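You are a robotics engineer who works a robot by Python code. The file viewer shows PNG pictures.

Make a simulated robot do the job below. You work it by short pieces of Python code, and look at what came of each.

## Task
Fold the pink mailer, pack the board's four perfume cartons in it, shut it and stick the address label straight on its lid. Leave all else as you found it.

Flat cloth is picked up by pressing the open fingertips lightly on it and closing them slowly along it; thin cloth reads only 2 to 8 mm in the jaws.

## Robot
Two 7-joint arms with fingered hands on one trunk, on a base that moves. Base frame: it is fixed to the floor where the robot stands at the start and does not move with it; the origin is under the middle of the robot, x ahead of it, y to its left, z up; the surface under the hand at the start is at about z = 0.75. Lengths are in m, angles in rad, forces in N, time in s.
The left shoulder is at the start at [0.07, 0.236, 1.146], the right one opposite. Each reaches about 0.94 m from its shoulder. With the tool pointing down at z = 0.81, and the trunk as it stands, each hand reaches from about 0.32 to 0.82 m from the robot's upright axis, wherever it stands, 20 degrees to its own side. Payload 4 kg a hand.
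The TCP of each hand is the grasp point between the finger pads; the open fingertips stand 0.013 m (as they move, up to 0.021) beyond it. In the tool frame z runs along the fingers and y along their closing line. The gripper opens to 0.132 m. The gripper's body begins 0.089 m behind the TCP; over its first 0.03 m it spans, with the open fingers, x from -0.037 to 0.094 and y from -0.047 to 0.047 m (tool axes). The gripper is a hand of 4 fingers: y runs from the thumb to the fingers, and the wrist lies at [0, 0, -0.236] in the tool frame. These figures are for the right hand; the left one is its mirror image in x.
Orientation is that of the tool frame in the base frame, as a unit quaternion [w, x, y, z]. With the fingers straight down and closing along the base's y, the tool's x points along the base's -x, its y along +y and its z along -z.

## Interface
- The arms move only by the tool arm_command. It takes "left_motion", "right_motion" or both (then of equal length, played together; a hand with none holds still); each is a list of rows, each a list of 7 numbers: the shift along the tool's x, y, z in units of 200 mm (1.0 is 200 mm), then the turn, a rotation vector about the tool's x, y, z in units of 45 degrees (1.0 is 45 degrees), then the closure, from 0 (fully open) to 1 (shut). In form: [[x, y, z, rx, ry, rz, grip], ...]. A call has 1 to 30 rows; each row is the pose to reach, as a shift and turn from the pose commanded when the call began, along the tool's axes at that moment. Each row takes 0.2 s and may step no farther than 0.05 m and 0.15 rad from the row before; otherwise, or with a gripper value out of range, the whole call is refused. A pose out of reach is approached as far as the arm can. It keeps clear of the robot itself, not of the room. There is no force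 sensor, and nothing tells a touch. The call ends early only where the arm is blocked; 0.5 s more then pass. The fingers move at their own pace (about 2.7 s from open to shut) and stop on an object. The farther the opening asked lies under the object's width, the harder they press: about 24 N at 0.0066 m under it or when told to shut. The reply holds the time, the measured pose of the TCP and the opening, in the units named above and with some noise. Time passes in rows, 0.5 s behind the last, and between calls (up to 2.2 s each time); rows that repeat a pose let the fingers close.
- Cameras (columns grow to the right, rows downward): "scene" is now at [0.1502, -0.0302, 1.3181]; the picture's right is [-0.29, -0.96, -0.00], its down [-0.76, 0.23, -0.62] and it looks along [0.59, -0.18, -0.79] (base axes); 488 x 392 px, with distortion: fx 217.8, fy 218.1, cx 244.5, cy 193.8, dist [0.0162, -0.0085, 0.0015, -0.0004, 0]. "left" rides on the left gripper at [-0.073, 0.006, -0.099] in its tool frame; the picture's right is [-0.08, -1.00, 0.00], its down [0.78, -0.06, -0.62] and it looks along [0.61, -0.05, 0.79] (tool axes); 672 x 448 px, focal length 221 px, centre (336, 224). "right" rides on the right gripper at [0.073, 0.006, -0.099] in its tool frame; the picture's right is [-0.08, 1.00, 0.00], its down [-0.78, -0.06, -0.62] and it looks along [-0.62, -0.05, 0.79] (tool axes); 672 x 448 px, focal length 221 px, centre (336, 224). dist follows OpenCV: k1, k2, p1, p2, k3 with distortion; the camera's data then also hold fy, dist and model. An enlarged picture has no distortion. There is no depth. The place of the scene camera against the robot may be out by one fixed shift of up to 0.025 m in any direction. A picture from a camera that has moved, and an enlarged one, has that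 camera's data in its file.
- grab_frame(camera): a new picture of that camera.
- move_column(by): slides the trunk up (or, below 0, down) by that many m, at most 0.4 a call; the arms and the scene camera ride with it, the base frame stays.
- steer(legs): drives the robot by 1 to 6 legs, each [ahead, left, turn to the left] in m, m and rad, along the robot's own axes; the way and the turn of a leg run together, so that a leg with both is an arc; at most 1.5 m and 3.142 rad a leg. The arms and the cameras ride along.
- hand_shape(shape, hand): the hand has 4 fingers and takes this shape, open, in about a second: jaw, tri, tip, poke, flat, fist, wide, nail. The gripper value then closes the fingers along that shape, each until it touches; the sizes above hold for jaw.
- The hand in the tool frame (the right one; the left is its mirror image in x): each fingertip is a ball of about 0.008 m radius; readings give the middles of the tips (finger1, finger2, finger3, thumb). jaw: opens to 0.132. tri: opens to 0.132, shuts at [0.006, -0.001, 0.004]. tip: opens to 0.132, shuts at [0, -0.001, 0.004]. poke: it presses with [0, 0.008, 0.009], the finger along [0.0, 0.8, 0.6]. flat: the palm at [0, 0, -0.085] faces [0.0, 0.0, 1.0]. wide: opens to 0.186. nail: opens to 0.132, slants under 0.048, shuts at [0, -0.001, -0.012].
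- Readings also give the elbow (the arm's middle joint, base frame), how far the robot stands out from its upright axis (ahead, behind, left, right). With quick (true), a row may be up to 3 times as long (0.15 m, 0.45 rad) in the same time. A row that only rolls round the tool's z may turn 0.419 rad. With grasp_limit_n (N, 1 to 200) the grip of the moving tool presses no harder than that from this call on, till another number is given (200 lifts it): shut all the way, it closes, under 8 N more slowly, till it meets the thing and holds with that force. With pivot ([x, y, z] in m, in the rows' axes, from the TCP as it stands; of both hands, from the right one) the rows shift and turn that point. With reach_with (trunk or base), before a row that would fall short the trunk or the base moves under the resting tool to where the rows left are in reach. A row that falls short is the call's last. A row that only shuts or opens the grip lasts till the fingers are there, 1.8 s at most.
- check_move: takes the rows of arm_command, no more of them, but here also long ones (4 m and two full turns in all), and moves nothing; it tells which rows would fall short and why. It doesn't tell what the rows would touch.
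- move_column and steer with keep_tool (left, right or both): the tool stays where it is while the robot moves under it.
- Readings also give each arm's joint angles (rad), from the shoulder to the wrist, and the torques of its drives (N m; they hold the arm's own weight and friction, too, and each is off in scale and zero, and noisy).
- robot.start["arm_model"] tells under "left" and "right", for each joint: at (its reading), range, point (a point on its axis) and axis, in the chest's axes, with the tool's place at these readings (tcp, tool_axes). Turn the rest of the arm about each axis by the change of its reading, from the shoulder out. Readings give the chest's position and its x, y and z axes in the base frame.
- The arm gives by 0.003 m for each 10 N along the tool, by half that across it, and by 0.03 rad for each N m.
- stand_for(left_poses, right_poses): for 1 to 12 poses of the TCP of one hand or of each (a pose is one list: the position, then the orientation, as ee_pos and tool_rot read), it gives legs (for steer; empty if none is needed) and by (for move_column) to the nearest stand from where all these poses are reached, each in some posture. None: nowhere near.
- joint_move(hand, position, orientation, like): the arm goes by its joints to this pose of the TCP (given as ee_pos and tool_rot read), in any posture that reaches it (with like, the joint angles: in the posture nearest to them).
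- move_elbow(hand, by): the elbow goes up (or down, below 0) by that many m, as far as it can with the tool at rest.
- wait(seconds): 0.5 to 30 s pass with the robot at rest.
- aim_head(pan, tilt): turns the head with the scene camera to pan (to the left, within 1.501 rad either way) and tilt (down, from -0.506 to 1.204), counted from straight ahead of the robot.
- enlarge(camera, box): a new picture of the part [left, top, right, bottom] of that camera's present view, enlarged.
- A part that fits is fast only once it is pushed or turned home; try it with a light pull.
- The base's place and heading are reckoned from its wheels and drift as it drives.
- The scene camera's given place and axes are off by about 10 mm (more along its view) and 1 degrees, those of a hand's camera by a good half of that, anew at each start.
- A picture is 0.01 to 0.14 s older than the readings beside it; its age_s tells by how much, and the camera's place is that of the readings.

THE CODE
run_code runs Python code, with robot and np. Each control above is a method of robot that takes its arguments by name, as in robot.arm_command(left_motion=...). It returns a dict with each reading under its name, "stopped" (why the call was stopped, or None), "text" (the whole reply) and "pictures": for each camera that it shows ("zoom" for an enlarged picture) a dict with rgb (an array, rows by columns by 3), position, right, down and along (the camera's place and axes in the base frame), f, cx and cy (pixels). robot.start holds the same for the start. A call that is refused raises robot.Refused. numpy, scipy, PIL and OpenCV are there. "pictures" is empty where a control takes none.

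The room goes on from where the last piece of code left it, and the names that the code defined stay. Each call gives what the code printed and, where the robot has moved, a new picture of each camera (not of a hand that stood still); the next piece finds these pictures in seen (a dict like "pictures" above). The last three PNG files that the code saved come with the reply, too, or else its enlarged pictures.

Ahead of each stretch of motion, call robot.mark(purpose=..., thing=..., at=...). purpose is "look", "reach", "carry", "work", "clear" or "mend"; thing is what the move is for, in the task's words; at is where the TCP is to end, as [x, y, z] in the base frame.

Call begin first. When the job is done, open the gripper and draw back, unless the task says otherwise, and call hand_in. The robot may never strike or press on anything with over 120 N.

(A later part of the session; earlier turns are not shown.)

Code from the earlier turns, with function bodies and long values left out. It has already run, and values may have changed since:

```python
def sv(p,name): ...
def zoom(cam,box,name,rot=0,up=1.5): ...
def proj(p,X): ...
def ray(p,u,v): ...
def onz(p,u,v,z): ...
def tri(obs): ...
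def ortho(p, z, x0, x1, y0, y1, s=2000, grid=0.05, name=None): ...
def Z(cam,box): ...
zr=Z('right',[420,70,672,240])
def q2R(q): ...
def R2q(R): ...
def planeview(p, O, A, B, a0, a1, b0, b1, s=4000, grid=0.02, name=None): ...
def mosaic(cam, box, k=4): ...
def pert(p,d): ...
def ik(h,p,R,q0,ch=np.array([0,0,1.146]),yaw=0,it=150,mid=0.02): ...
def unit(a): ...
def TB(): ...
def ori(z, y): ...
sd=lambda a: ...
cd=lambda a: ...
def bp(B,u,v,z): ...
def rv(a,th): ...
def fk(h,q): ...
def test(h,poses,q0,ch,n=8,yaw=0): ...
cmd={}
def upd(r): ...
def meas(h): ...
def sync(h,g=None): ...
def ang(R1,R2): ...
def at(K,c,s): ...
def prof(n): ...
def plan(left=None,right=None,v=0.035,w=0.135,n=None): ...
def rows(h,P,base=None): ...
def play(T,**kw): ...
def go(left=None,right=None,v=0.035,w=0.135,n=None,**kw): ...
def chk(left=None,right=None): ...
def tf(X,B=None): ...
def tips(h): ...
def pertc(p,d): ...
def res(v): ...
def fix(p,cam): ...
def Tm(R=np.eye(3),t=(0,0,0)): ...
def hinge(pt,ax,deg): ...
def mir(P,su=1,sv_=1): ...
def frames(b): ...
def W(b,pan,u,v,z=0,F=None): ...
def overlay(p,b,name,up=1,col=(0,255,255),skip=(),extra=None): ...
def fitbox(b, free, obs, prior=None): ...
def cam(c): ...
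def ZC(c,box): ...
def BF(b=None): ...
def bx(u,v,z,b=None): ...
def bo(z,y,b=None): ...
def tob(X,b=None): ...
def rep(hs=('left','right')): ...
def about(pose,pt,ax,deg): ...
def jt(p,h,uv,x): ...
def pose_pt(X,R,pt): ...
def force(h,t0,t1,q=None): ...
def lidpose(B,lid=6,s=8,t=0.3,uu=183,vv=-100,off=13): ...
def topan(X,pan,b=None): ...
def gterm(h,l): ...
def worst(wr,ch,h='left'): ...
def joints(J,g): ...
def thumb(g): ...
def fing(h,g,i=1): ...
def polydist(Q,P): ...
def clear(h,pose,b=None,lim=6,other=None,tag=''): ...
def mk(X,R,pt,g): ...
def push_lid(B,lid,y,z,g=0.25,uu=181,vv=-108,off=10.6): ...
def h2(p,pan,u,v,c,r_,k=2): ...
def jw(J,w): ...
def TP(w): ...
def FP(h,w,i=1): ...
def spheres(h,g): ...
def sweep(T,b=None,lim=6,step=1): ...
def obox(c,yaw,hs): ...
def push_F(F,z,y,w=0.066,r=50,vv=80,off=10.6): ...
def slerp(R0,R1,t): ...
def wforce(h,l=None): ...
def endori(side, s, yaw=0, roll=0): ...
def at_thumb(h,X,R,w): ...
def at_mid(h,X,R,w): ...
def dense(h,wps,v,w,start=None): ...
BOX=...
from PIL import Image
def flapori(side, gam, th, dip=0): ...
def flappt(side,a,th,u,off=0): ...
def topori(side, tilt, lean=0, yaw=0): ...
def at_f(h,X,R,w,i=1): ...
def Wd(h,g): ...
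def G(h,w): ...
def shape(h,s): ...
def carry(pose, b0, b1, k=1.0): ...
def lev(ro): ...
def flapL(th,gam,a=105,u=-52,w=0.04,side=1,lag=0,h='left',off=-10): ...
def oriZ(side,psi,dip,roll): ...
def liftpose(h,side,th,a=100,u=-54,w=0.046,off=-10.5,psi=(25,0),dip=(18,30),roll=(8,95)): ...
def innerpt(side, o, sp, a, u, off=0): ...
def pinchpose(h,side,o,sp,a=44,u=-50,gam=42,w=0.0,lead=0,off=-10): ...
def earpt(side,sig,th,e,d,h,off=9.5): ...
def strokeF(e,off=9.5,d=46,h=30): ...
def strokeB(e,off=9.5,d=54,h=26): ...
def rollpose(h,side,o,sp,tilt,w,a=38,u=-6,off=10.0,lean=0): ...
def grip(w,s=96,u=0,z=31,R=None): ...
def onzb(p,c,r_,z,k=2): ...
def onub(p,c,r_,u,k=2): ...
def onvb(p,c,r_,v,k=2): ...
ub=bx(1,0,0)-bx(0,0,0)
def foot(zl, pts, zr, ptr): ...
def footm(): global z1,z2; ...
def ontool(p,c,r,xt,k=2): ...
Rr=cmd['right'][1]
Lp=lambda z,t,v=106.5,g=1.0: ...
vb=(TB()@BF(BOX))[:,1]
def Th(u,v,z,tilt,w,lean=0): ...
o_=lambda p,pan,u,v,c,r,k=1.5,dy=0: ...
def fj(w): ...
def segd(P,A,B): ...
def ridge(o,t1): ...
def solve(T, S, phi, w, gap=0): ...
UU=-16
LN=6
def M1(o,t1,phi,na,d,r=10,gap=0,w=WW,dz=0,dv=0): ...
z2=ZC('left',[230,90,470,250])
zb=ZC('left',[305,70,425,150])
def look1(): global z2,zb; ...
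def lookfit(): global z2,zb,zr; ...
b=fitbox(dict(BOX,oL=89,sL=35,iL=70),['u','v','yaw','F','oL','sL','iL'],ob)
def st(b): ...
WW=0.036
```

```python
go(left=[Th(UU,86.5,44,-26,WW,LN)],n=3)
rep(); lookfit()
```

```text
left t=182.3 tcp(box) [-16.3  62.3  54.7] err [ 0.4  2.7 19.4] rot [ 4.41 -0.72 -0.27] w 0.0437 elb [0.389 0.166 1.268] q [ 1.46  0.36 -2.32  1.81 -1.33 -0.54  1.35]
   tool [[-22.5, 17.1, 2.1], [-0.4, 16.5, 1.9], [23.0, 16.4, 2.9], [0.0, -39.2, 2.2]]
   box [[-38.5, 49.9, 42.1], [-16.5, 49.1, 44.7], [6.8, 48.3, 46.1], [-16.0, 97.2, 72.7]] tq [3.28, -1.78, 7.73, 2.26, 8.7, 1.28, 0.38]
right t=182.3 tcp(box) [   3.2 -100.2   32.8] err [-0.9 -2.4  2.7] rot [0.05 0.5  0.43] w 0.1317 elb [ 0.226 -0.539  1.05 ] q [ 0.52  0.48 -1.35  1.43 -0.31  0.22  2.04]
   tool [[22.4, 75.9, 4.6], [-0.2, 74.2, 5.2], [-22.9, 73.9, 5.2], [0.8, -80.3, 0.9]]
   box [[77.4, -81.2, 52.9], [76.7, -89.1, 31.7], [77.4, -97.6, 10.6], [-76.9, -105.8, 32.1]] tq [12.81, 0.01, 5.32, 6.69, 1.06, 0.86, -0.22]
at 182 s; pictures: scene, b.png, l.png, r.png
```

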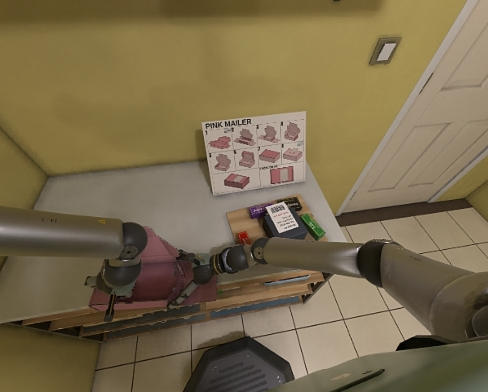

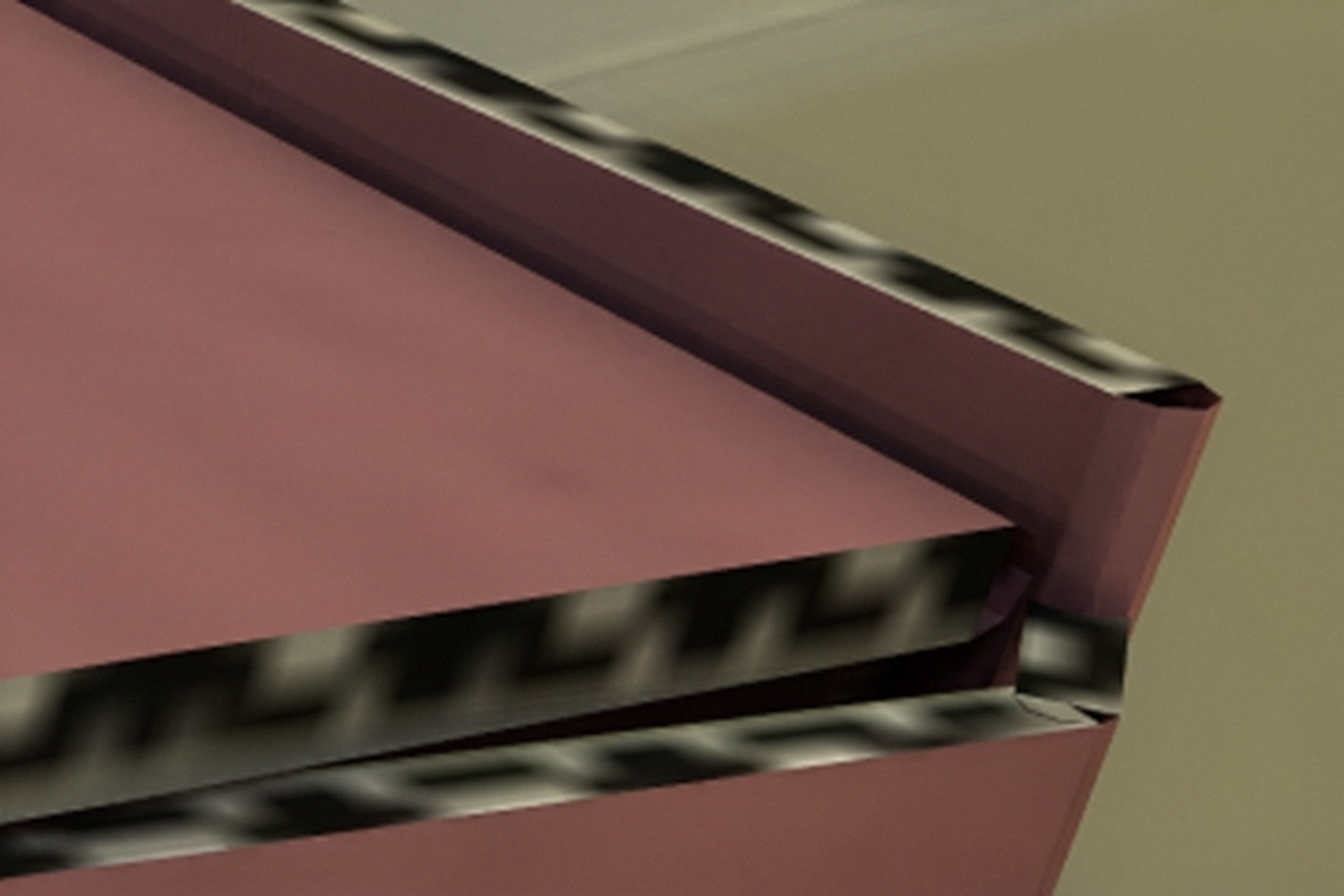

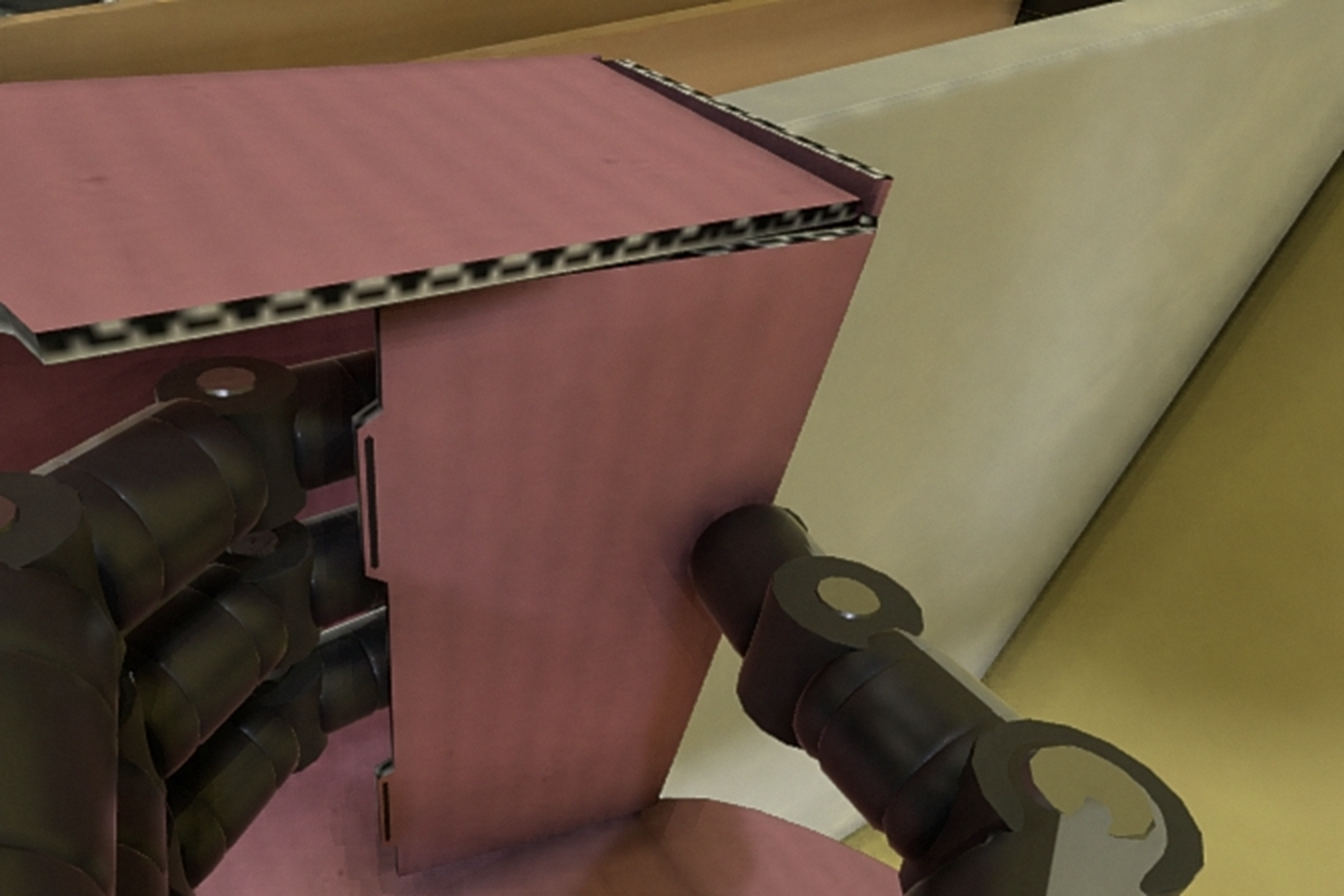

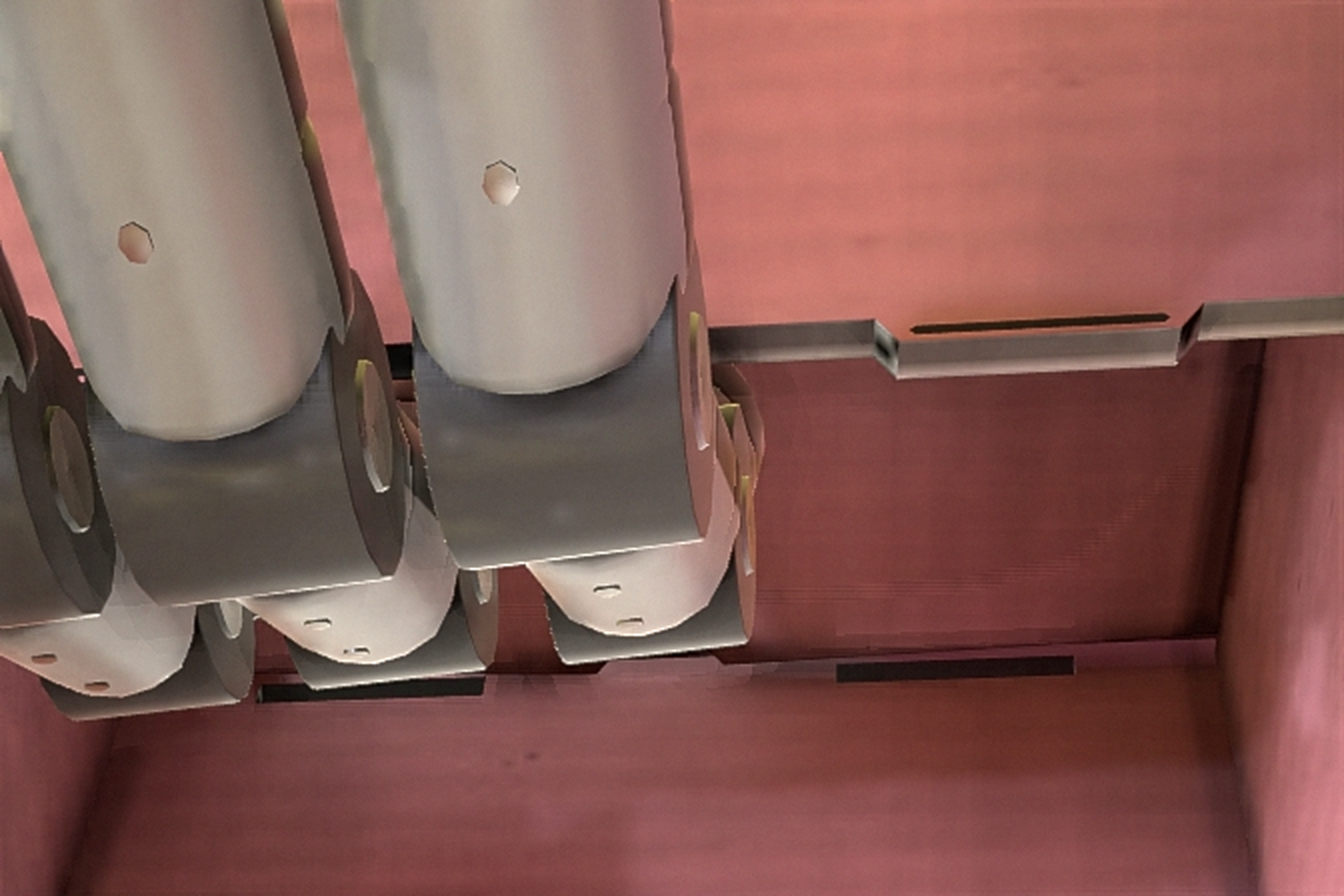

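```python
L=[Th(UU,91,63,-27,0.038,LN),Th(UU,96,69.5,-15,0.063,LN),Th(UU,98.5,70.8,0,0.063,LN)]
robot.mark(purpose='work',thing='pink mailer: crease the left spine',at=L[-1][0].tolist())
go(left=L,v=0.01,w=0.08)
rep(); 
def lookfit2(bb=[350,100,440,160]):
    global zb,z2,zr
    zb=ZC('left',bb); Image.fromarray(np.clip(zb['rgb']*1.5,0,255).astype(np.uint8)).resize((1344,896),Image.LANCZOS).save('b.png')
    z2=ZC('left',[200,70,560,310]); Image.fromarray(np.clip(z2['rgb']*1.5,0,255).astype(np.uint8)).resize((1344,896),Image.LANCZOS).save('l.png')
    zr=ZC('right',[270,0,420,100]); Image.fromarray(np.clip(zr['rgb']*1.8,0,255).astype(np.uint8)).resize((1344,896),Image.LANCZOS).save('r.png')
lookfit2()
```

```text
left t=184.5 tcp(box) [-16.6  58.2  78.8] err [-0.1  1.3  4. ] rot [ 1.09 -0.1   0.1 ] w 0.0646 elb [0.295 0.321 1.294] q [ 1.53  0.9  -2.14  1.97 -0.94 -0.34  0.78]
   tool [[-23.0, 39.2, 4.5], [0.5, 39.1, 4.5], [22.9, 39.2, 5.7], [0.1, -42.9, 4.4]]
   box [[-39.0, 19.1, 71.2], [-15.6, 19.2, 73.6], [6.8, 19.2, 74.8], [-16.2, 101.2, 75.3]] tq [13.34, 0.24, 7.03, 4.34, 1.09, 1.76, 0.41]
right t=184.5 tcp(box) [   4.6 -100.2   31.1] err [ 0.6 -2.6  1. ] rot [-0.17  0.49  0.43] w 0.1314 elb [ 0.225 -0.543  1.047] q [ 0.52  0.5  -1.35  1.44 -0.31  0.22  2.04]
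   tool [[22.7, 75.1, 3.8], [-0.2, 74.2, 5.2], [-22.8, 73.0, 5.6], [0.8, -80.3, 0.9]]
   box [[78.1, -81.9, 51.7], [78.2, -89.2, 30.0], [78.0, -97.5, 8.9], [-75.5, -105.9, 30.4]] tq [13.32, -1.62, 5.87, 6.98, 1.35, 0.85, -0.17]
at 184 s; pictures: scene, left, b.png, l.png, r.png
```

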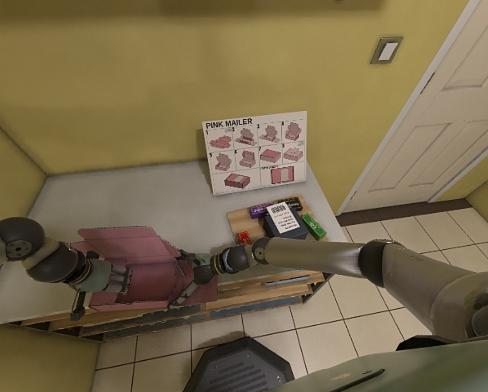

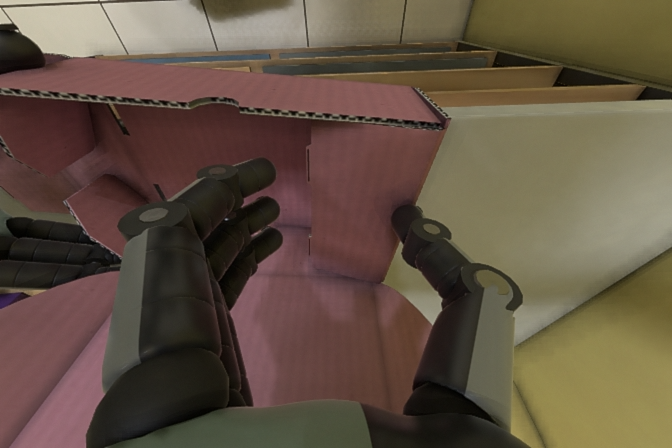

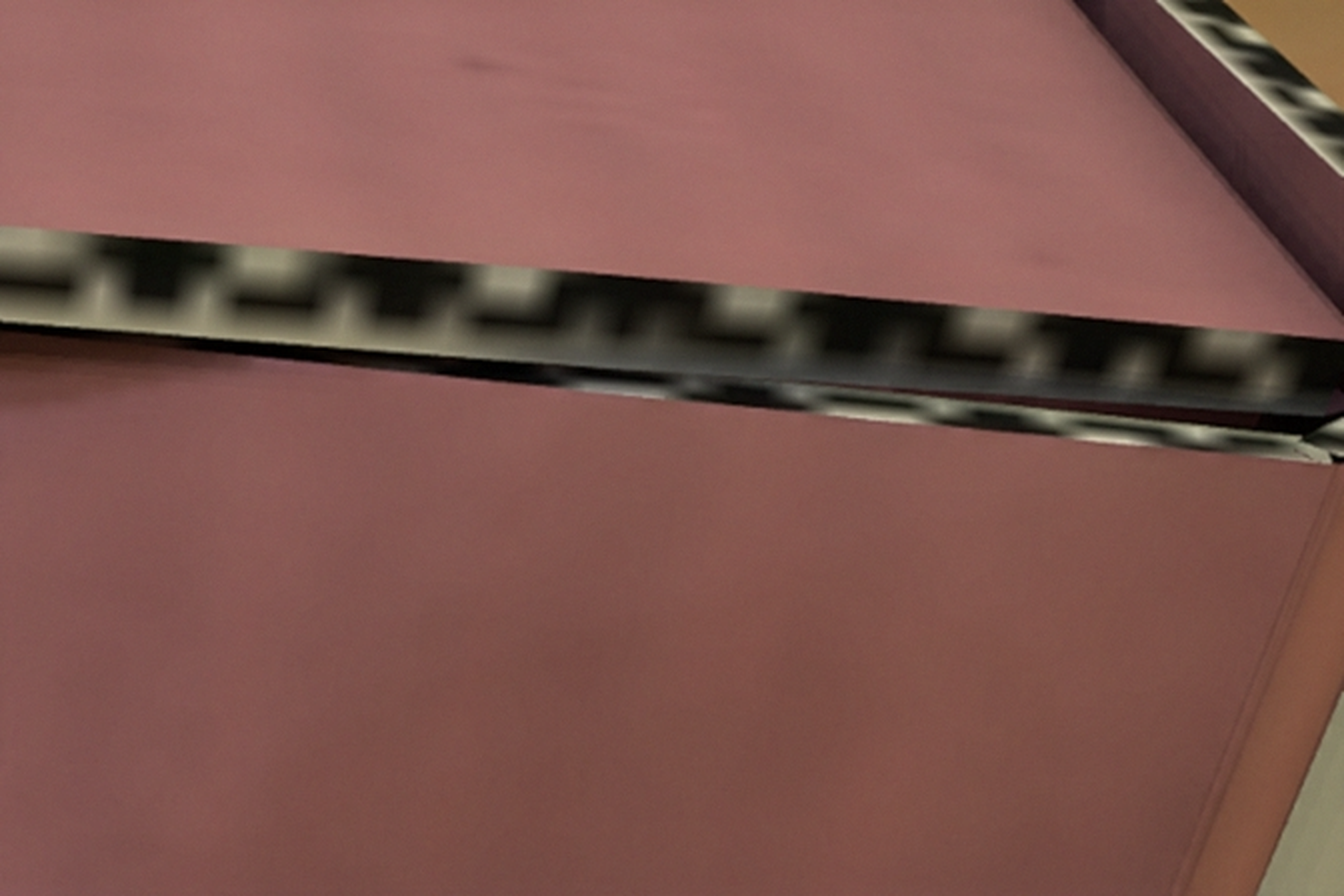

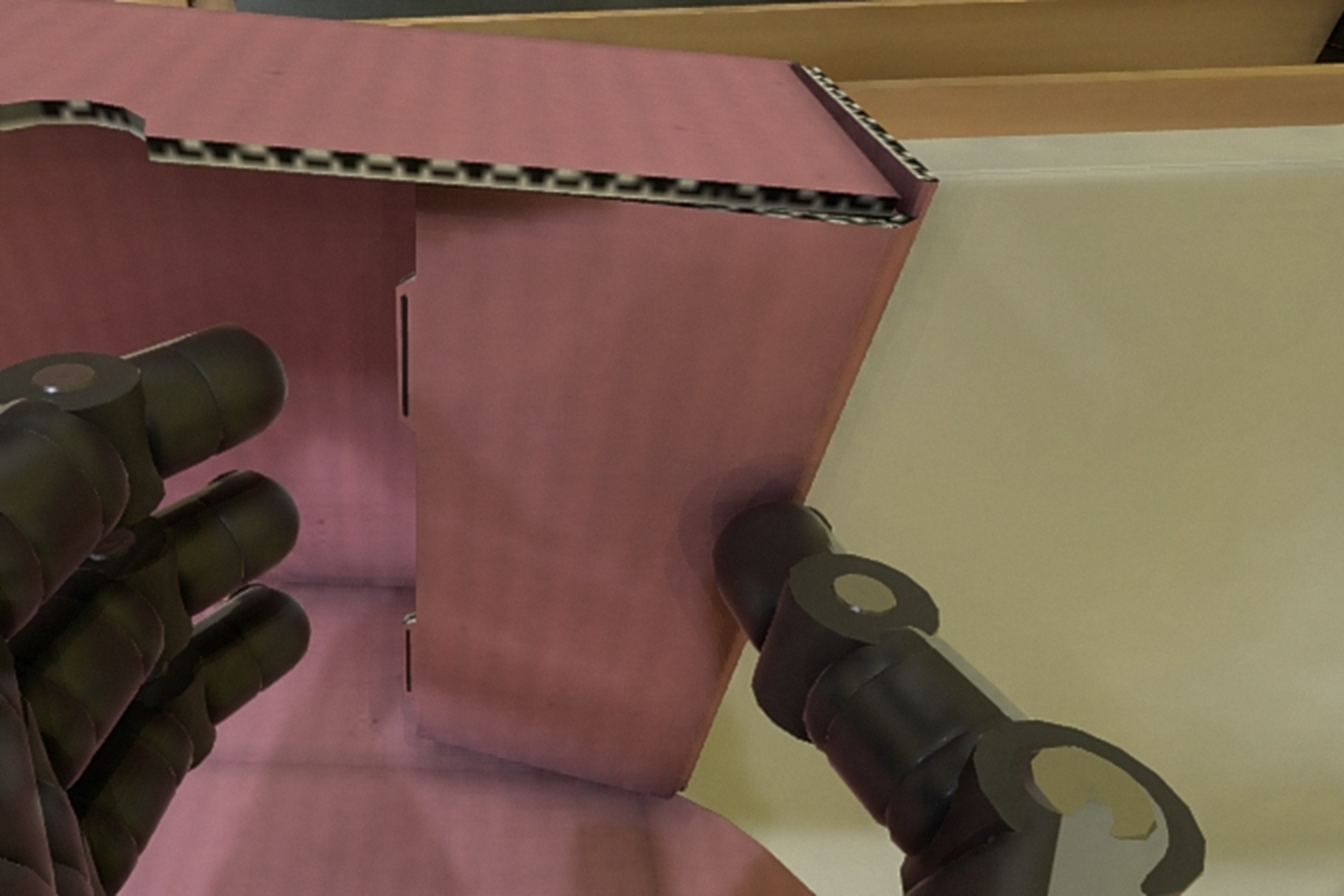

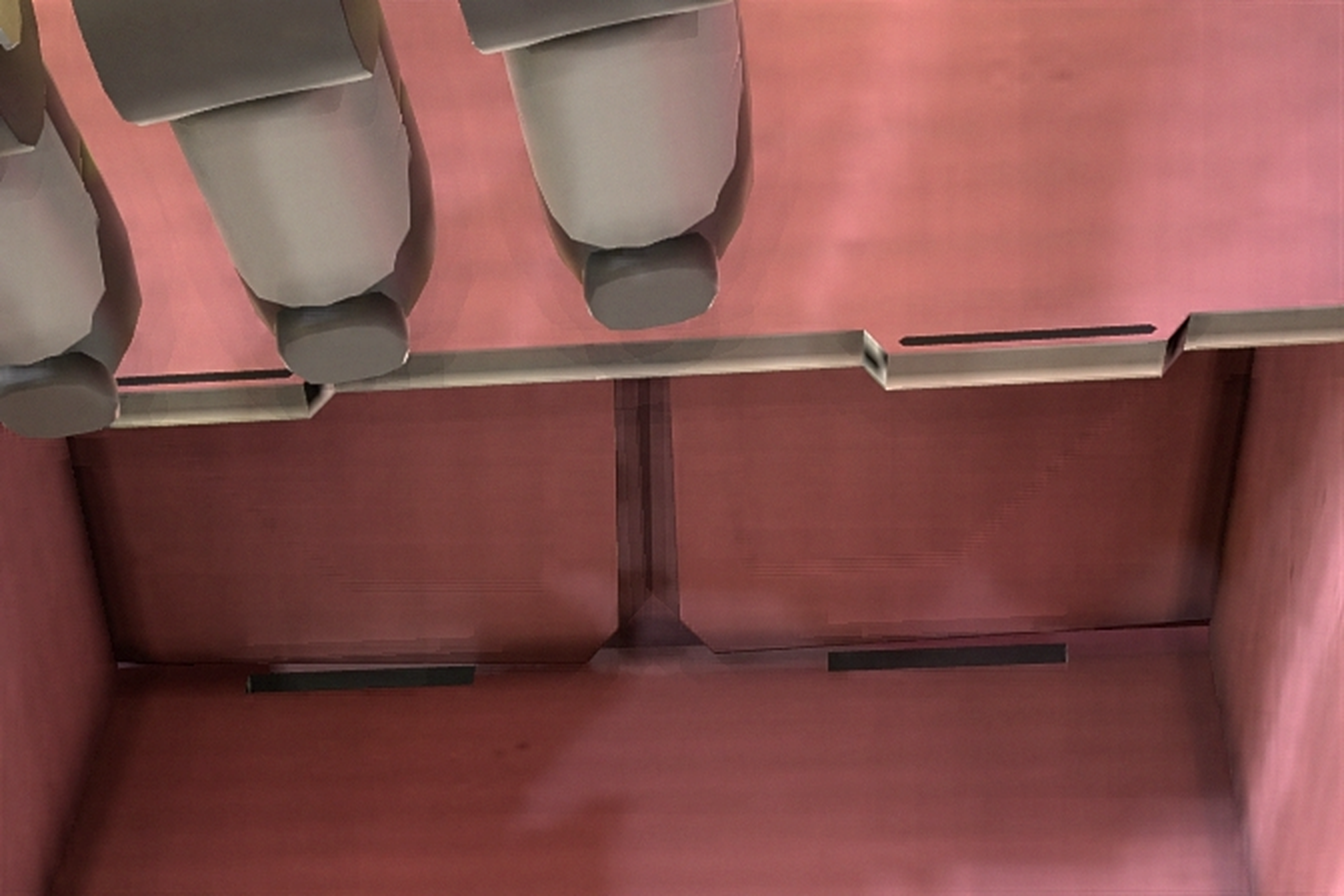

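```python
go(right=[(cmd['right'][0]+0.002*vb,Rr,G('right',0.1405))],left=[Th(UU,98.5,69,1,0.063,LN)],n=2)
rep(); lookfit2([380,95,470,155])
```

```text
left t=185.4 tcp(box) [-16.1  60.3  78.9] err [0.7 3.2 5.2] rot [ 1.3  -0.21 -0.17] w 0.0635 elb [0.29  0.325 1.298] q [ 1.52  0.91 -2.14  1.96 -0.93 -0.33  0.75]
   tool [[-23.0, 39.2, 4.5], [0.5, 39.1, 4.5], [22.9, 39.2, 5.7], [-0.5, -42.0, 3.0]]
   box [[-38.6, 21.2, 71.8], [-15.2, 21.2, 74.3], [7.2, 21.1, 75.4], [-16.1, 102.3, 76.1]] tq [11.65, -1.06, 6.32, 3.79, 1.46, 1.64, 0.35]
right t=185.4 tcp(box) [  4.2 -99.5  30.7] err [ 0.2 -3.9  0.6] rot [-0.17  0.49  0.43] w 0.1362 elb [ 0.224 -0.541  1.045] q [ 0.52  0.49 -1.35  1.44 -0.31  0.22  2.03]
   tool [[22.9, 76.5, 2.3], [0.4, 76.4, 4.8], [-23.0, 75.2, 4.8], [0.8, -80.3, 0.9]]
   box [[79.3, -82.3, 52.1], [80.0, -88.5, 30.3], [79.9, -97.3, 8.6], [-75.9, -105.2, 30.0]] tq [13.24, -2.28, 6.1, 7.2, 1.6, 0.84, -0.17]
at 185 s; pictures: scene, right, b.png, l.png, r.png
```

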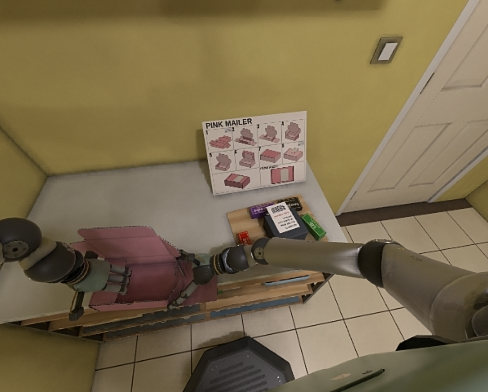

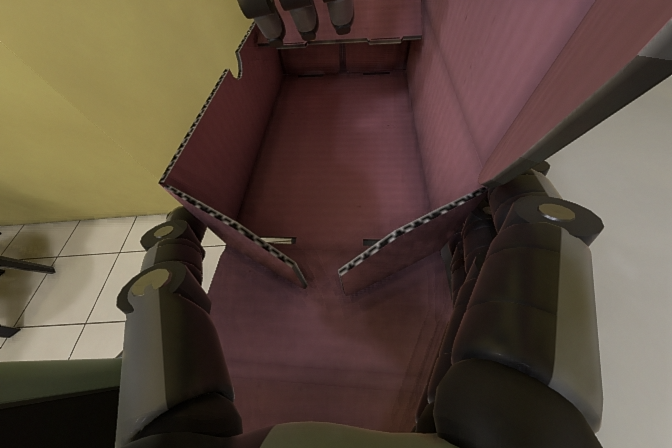

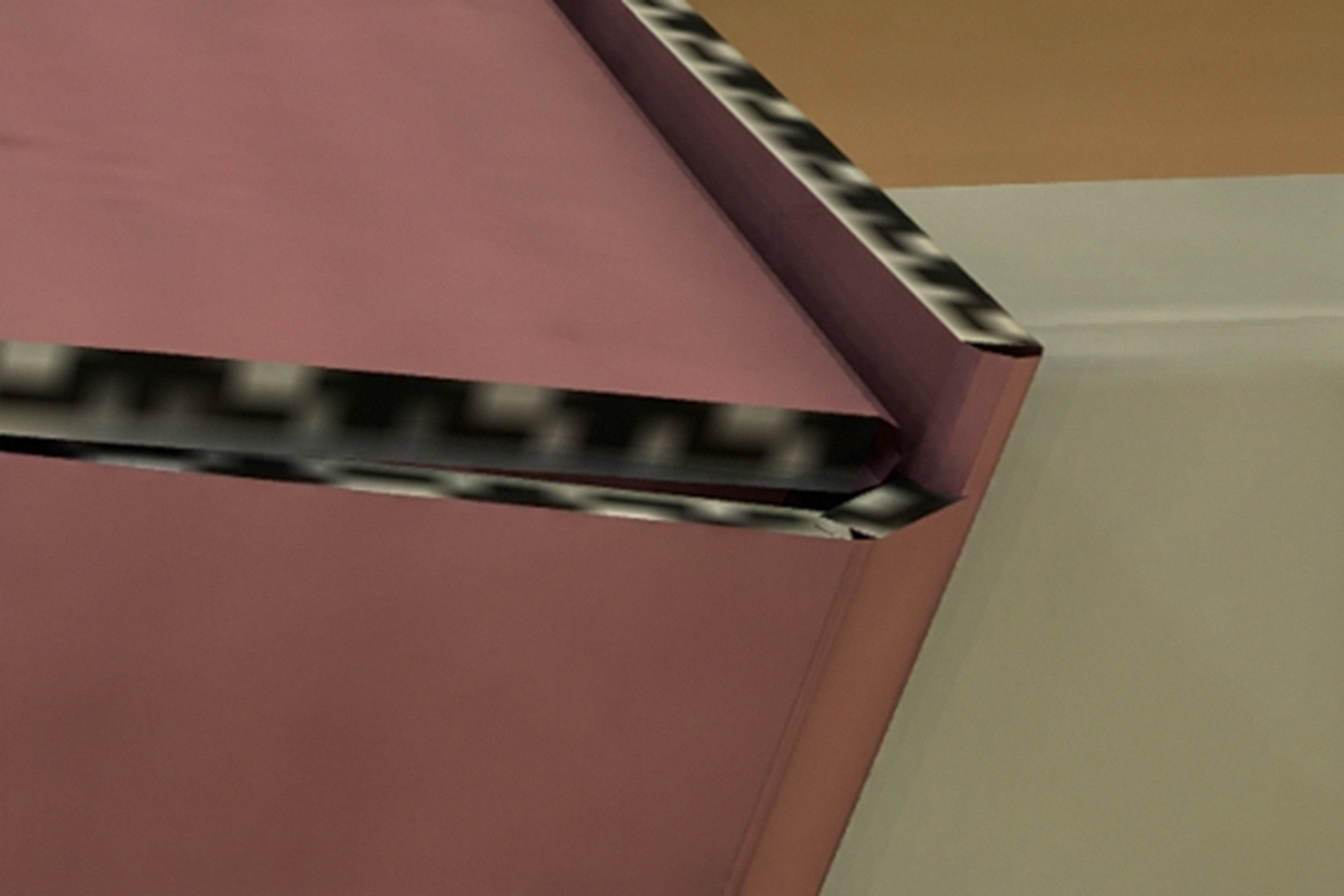

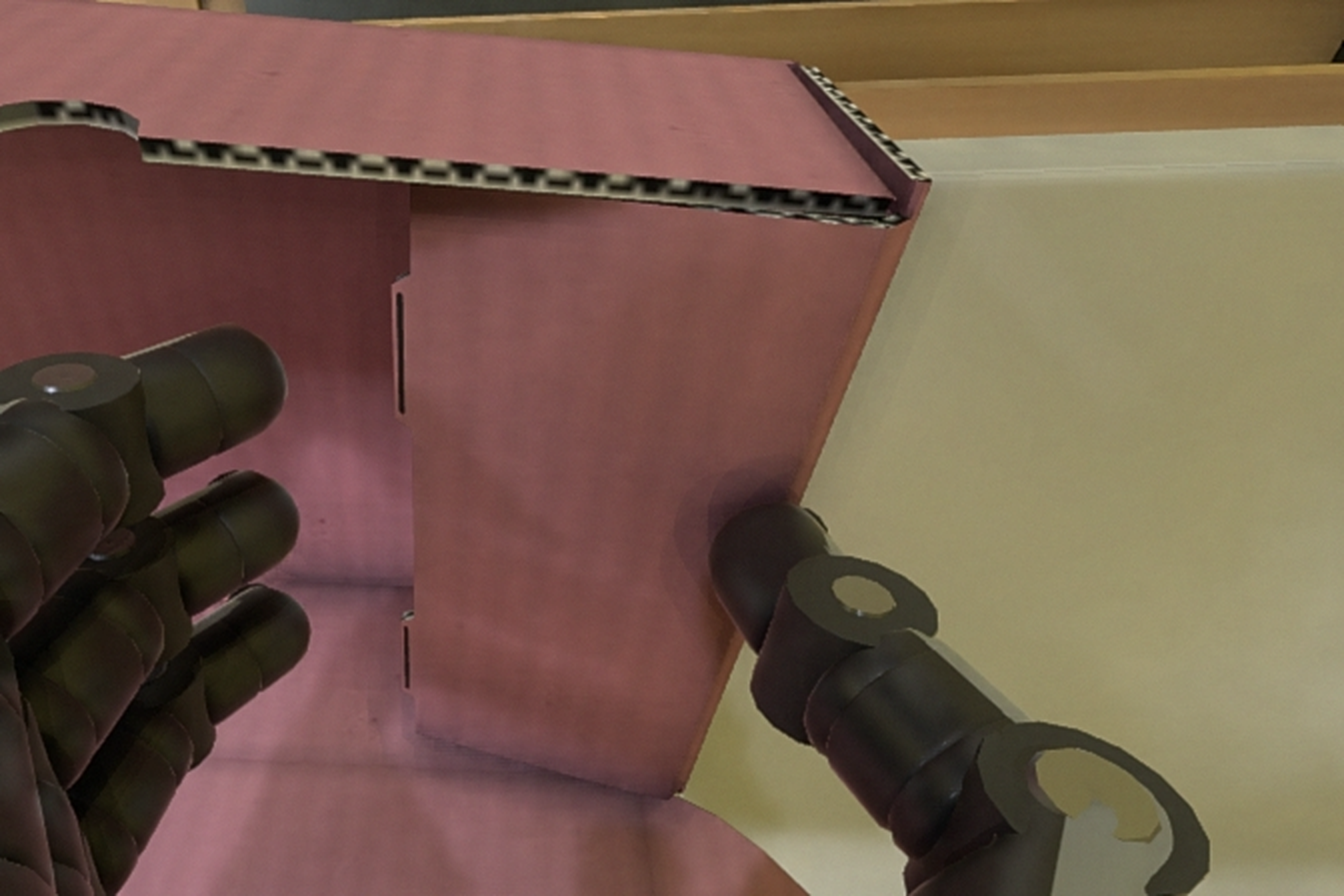

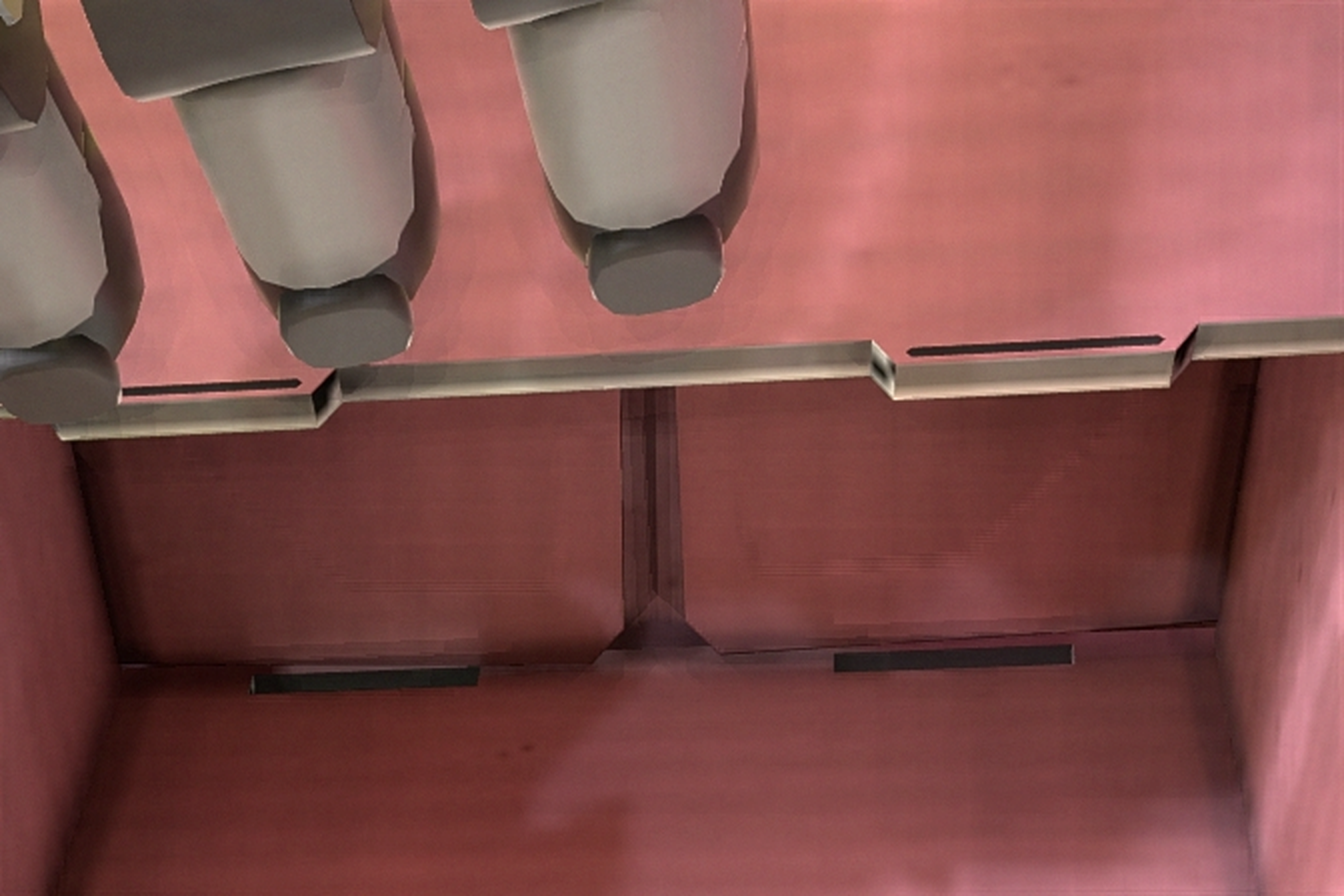

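```python
go(right=[(cmd['right'][0]-0.002*vb-0.001*ub,Rr,G('right',0.144))],left=[Th(UU,101.5,72.8,1,0.063,LN)],n=3)
rep(); lookfit2([380,95,470,155])
```

```text
left t=186.7 tcp(box) [-17.   61.9  80.3] err [-0.4  1.9  2.8] rot [ 0.96 -0.1  -0.3 ] w 0.0609 elb [0.288 0.329 1.297] q [ 1.53  0.92 -2.14  1.97 -0.93 -0.32  0.74]
   tool [[-23.0, 39.2, 4.5], [0.5, 39.1, 4.5], [22.9, 39.2, 5.7], [0.0, -39.9, 3.3]]
   box [[-39.6, 22.9, 73.4], [-16.3, 22.8, 75.9], [6.1, 22.6, 77.0], [-16.5, 101.8, 77.0]] tq [12.81, -0.02, 6.79, 3.78, 1.4, 1.8, 0.27]
right t=186.7 tcp(box) [  3.8 -99.7  30.8] err [-0.2 -2.   0.7] rot [-0.17  0.53  0.65] w 0.1375 elb [ 0.222 -0.544  1.046] q [ 0.52  0.49 -1.35  1.44 -0.31  0.22  2.03]
   tool [[23.8, 77.9, 1.7], [-0.1, 76.8, 4.5], [-23.2, 76.8, 4.6], [0.5, -78.8, 0.7]]
   box [[80.1, -82.3, 53.2], [79.9, -88.8, 30.0], [81.0, -97.4, 8.6], [-74.8, -105.9, 30.0]] tq [13.9, -0.67, 6.38, 6.66, 1.55, 0.78, -0.1]
at 187 s; pictures: scene, b.png, l.png, r.png
```

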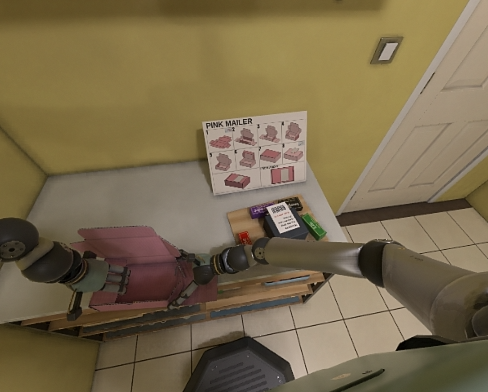

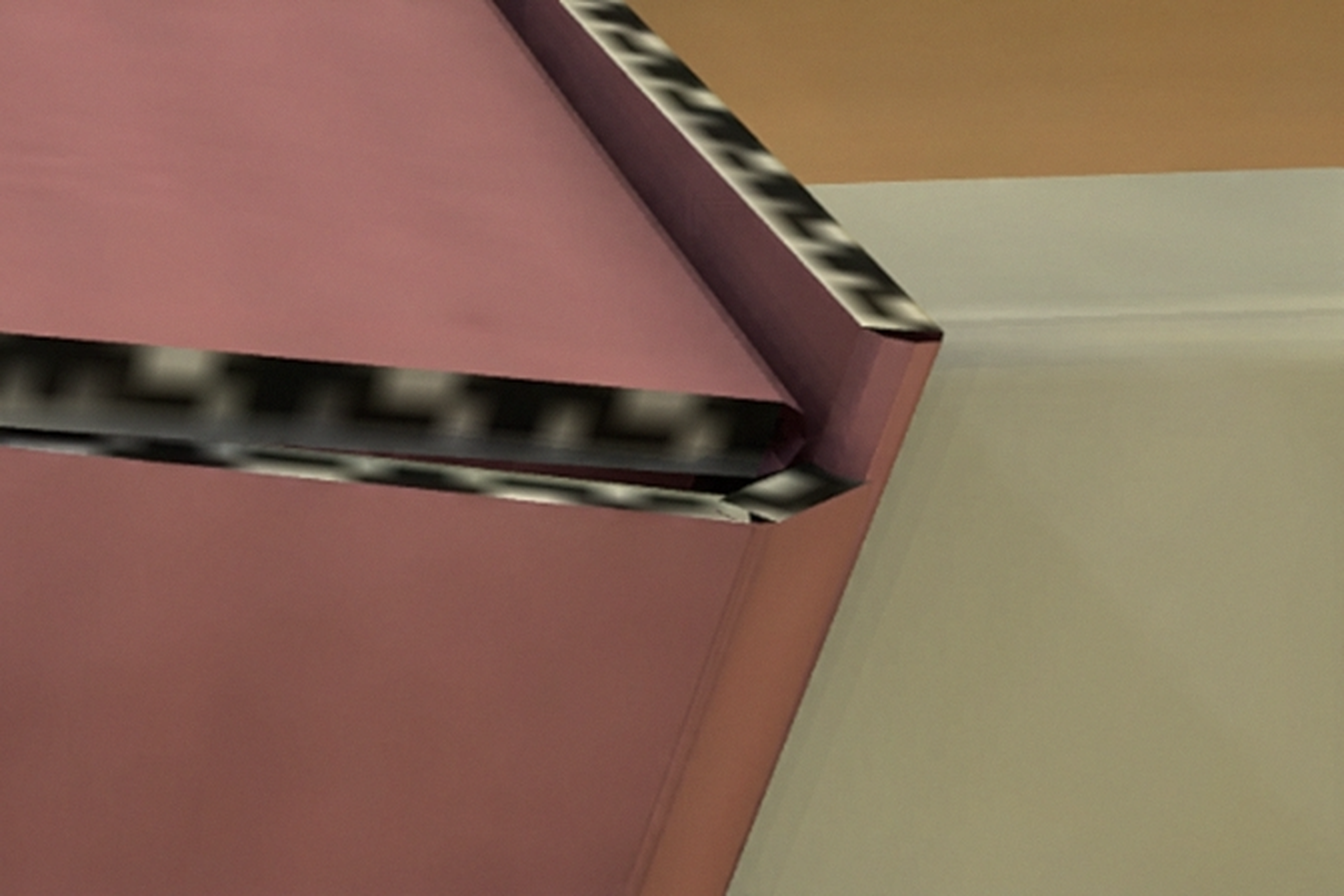

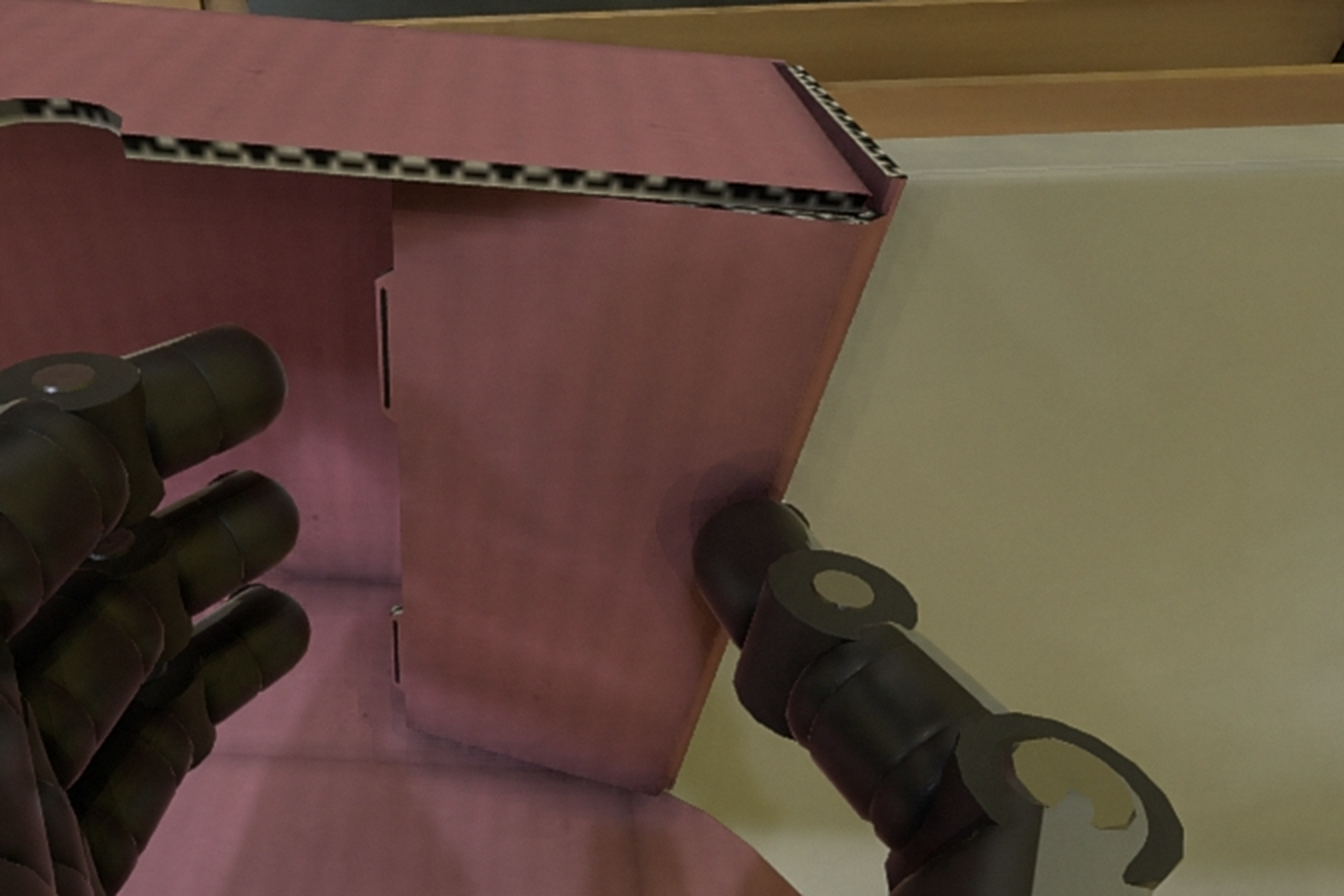

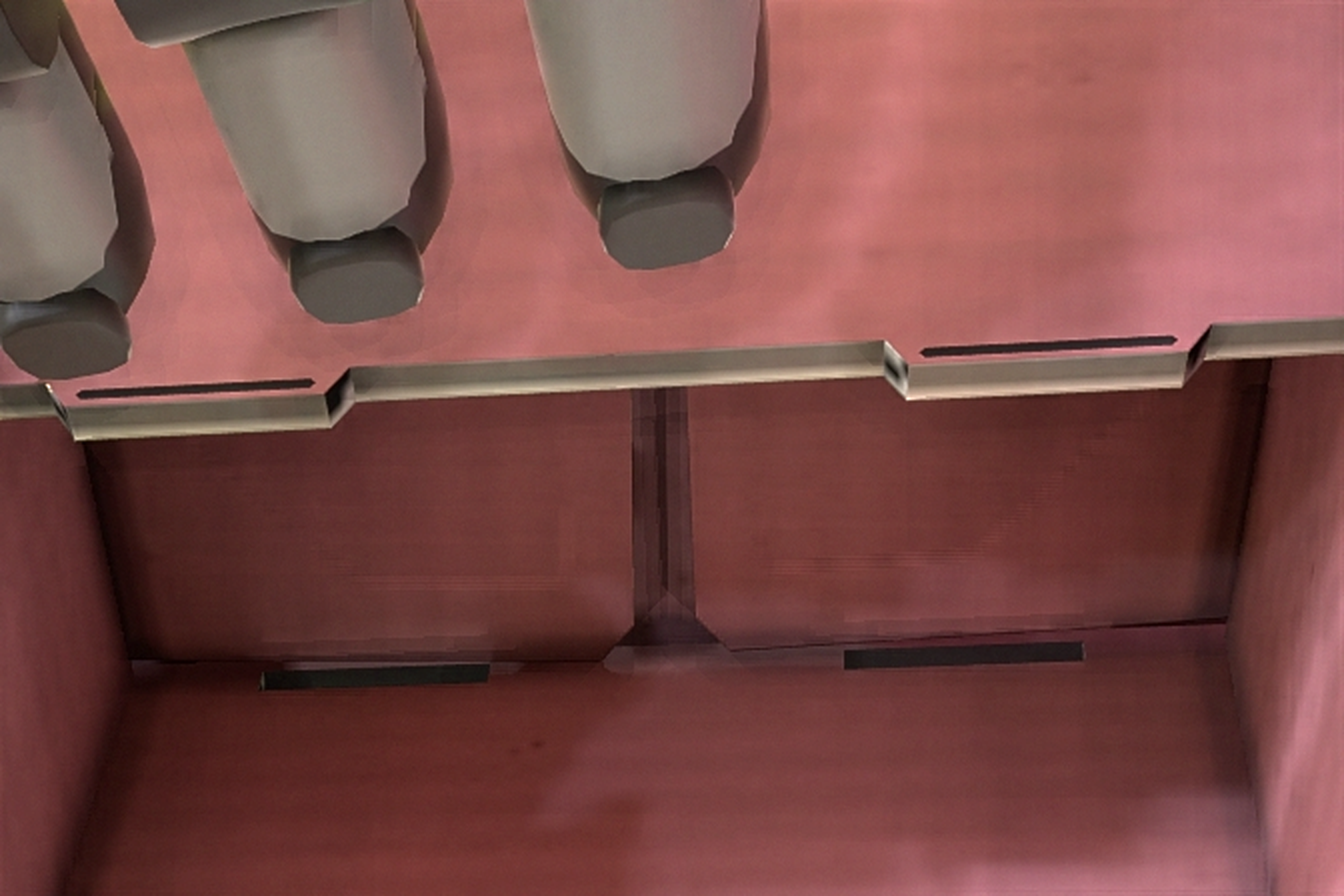

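```python
pa=cmd['right'][0].copy(); vb=(TB()@BF(BOX))[:,1]; ub=(TB()@BF(BOX))[:,0]
pb=pa+0.005*vb-0.002*ub
go(right=[(pa-0.001*ub,Rr,G('right',0.153)),(pb,Rr,G('right',0.153))],left=[Th(UU,101,71.5,1,0.063,LN)],n=4)
rep()
go(right=[(pb,Rr,G('right',0.140))],n=3)
rep(); lookfit2([380,95,470,155])
```

```text
left t=189.4 tcp(box) [-16.3  59.9  80.2] err [0.2 0.3 4. ] rot [ 0.73 -0.1  -0.2 ] w 0.0624 elb [0.29  0.33  1.297] q [ 1.53  0.92 -2.14  1.97 -0.93 -0.32  0.74]
   tool [[-23.0, 39.2, 4.5], [0.5, 39.1, 4.5], [22.9, 39.2, 5.7], [0.1, -41.2, 4.4]]
   box [[-38.8, 20.7, 73.5], [-15.4, 20.7, 76.0], [7.0, 20.6, 77.1], [-15.6, 101.0, 75.6]] tq [13.62, 0.81, 6.69, 2.24, 0.69, 0.9, 0.29]
right t=189.4 tcp(box) [  2.9 -95.3  30.6] err [ 0.9 -2.7  0.5] rot [-0.04  0.2   0.14] w 0.1533 elb [ 0.222 -0.537  1.045] q [ 0.51  0.48 -1.34  1.44 -0.3   0.21  2.03]
   tool [[22.9, 86.7, -2.0], [-0.1, 83.2, -0.4], [-23.1, 85.6, -0.4], [-0.1, -84.1, -2.1]]
   box [[88.4, -81.7, 54.2], [85.9, -89.1, 32.2], [89.4, -97.5, 11.0], [-80.8, -104.0, 29.7]] tq [11.7, -0.75, 5.02, 6.32, 0.74, 0.92, -0.14]
left t=190.8 tcp(box) [-16.3  59.4  80. ] err [ 0.1 -0.2  3.8] rot [ 0.73 -0.1  -0.2 ] w 0.0633 elb [0.29  0.33  1.297] q [ 1.53  0.92 -2.14  1.97 -0.93 -0.32  0.74]
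   tool [[-23.0, 39.2, 4.5], [0.5, 39.1, 4.5], [22.9, 39.2, 5.7], [-0.8, -42.1, 3.1]]
   box [[-38.8, 20.2, 73.3], [-15.4, 20.2, 75.8], [7.0, 20.1, 76.9], [-16.6, 101.4, 76.6]] tq [14.17, 0.72, 7.08, 2.81, 0.62, 0.82, 0.31]
right t=190.8 tcp(box) [  3.2 -96.2  31.9] err [ 1.1 -3.6  1.8] rot [-0.18  0.29 -0.01] w 0.1383 elb [ 0.223 -0.538  1.046] q [ 0.51  0.48 -1.34  1.44 -0.3   0.21  2.03]
   tool [[23.0, 78.7, 0.8], [-0.8, 76.7, 2.8], [-23.1, 75.7, 3.0], [-0.2, -79.8, 1.0]]
   box [[80.6, -80.7, 54.3], [79.5, -88.0, 31.5], [79.5, -96.2, 10.7], [-76.4, -101.4, 29.9]] tq [11.08, -1.89, 3.3, 6.56, 0.1, 0.71, -0.14]
at 191 s; pictures: scene, right, b.png, l.png, r.png
```

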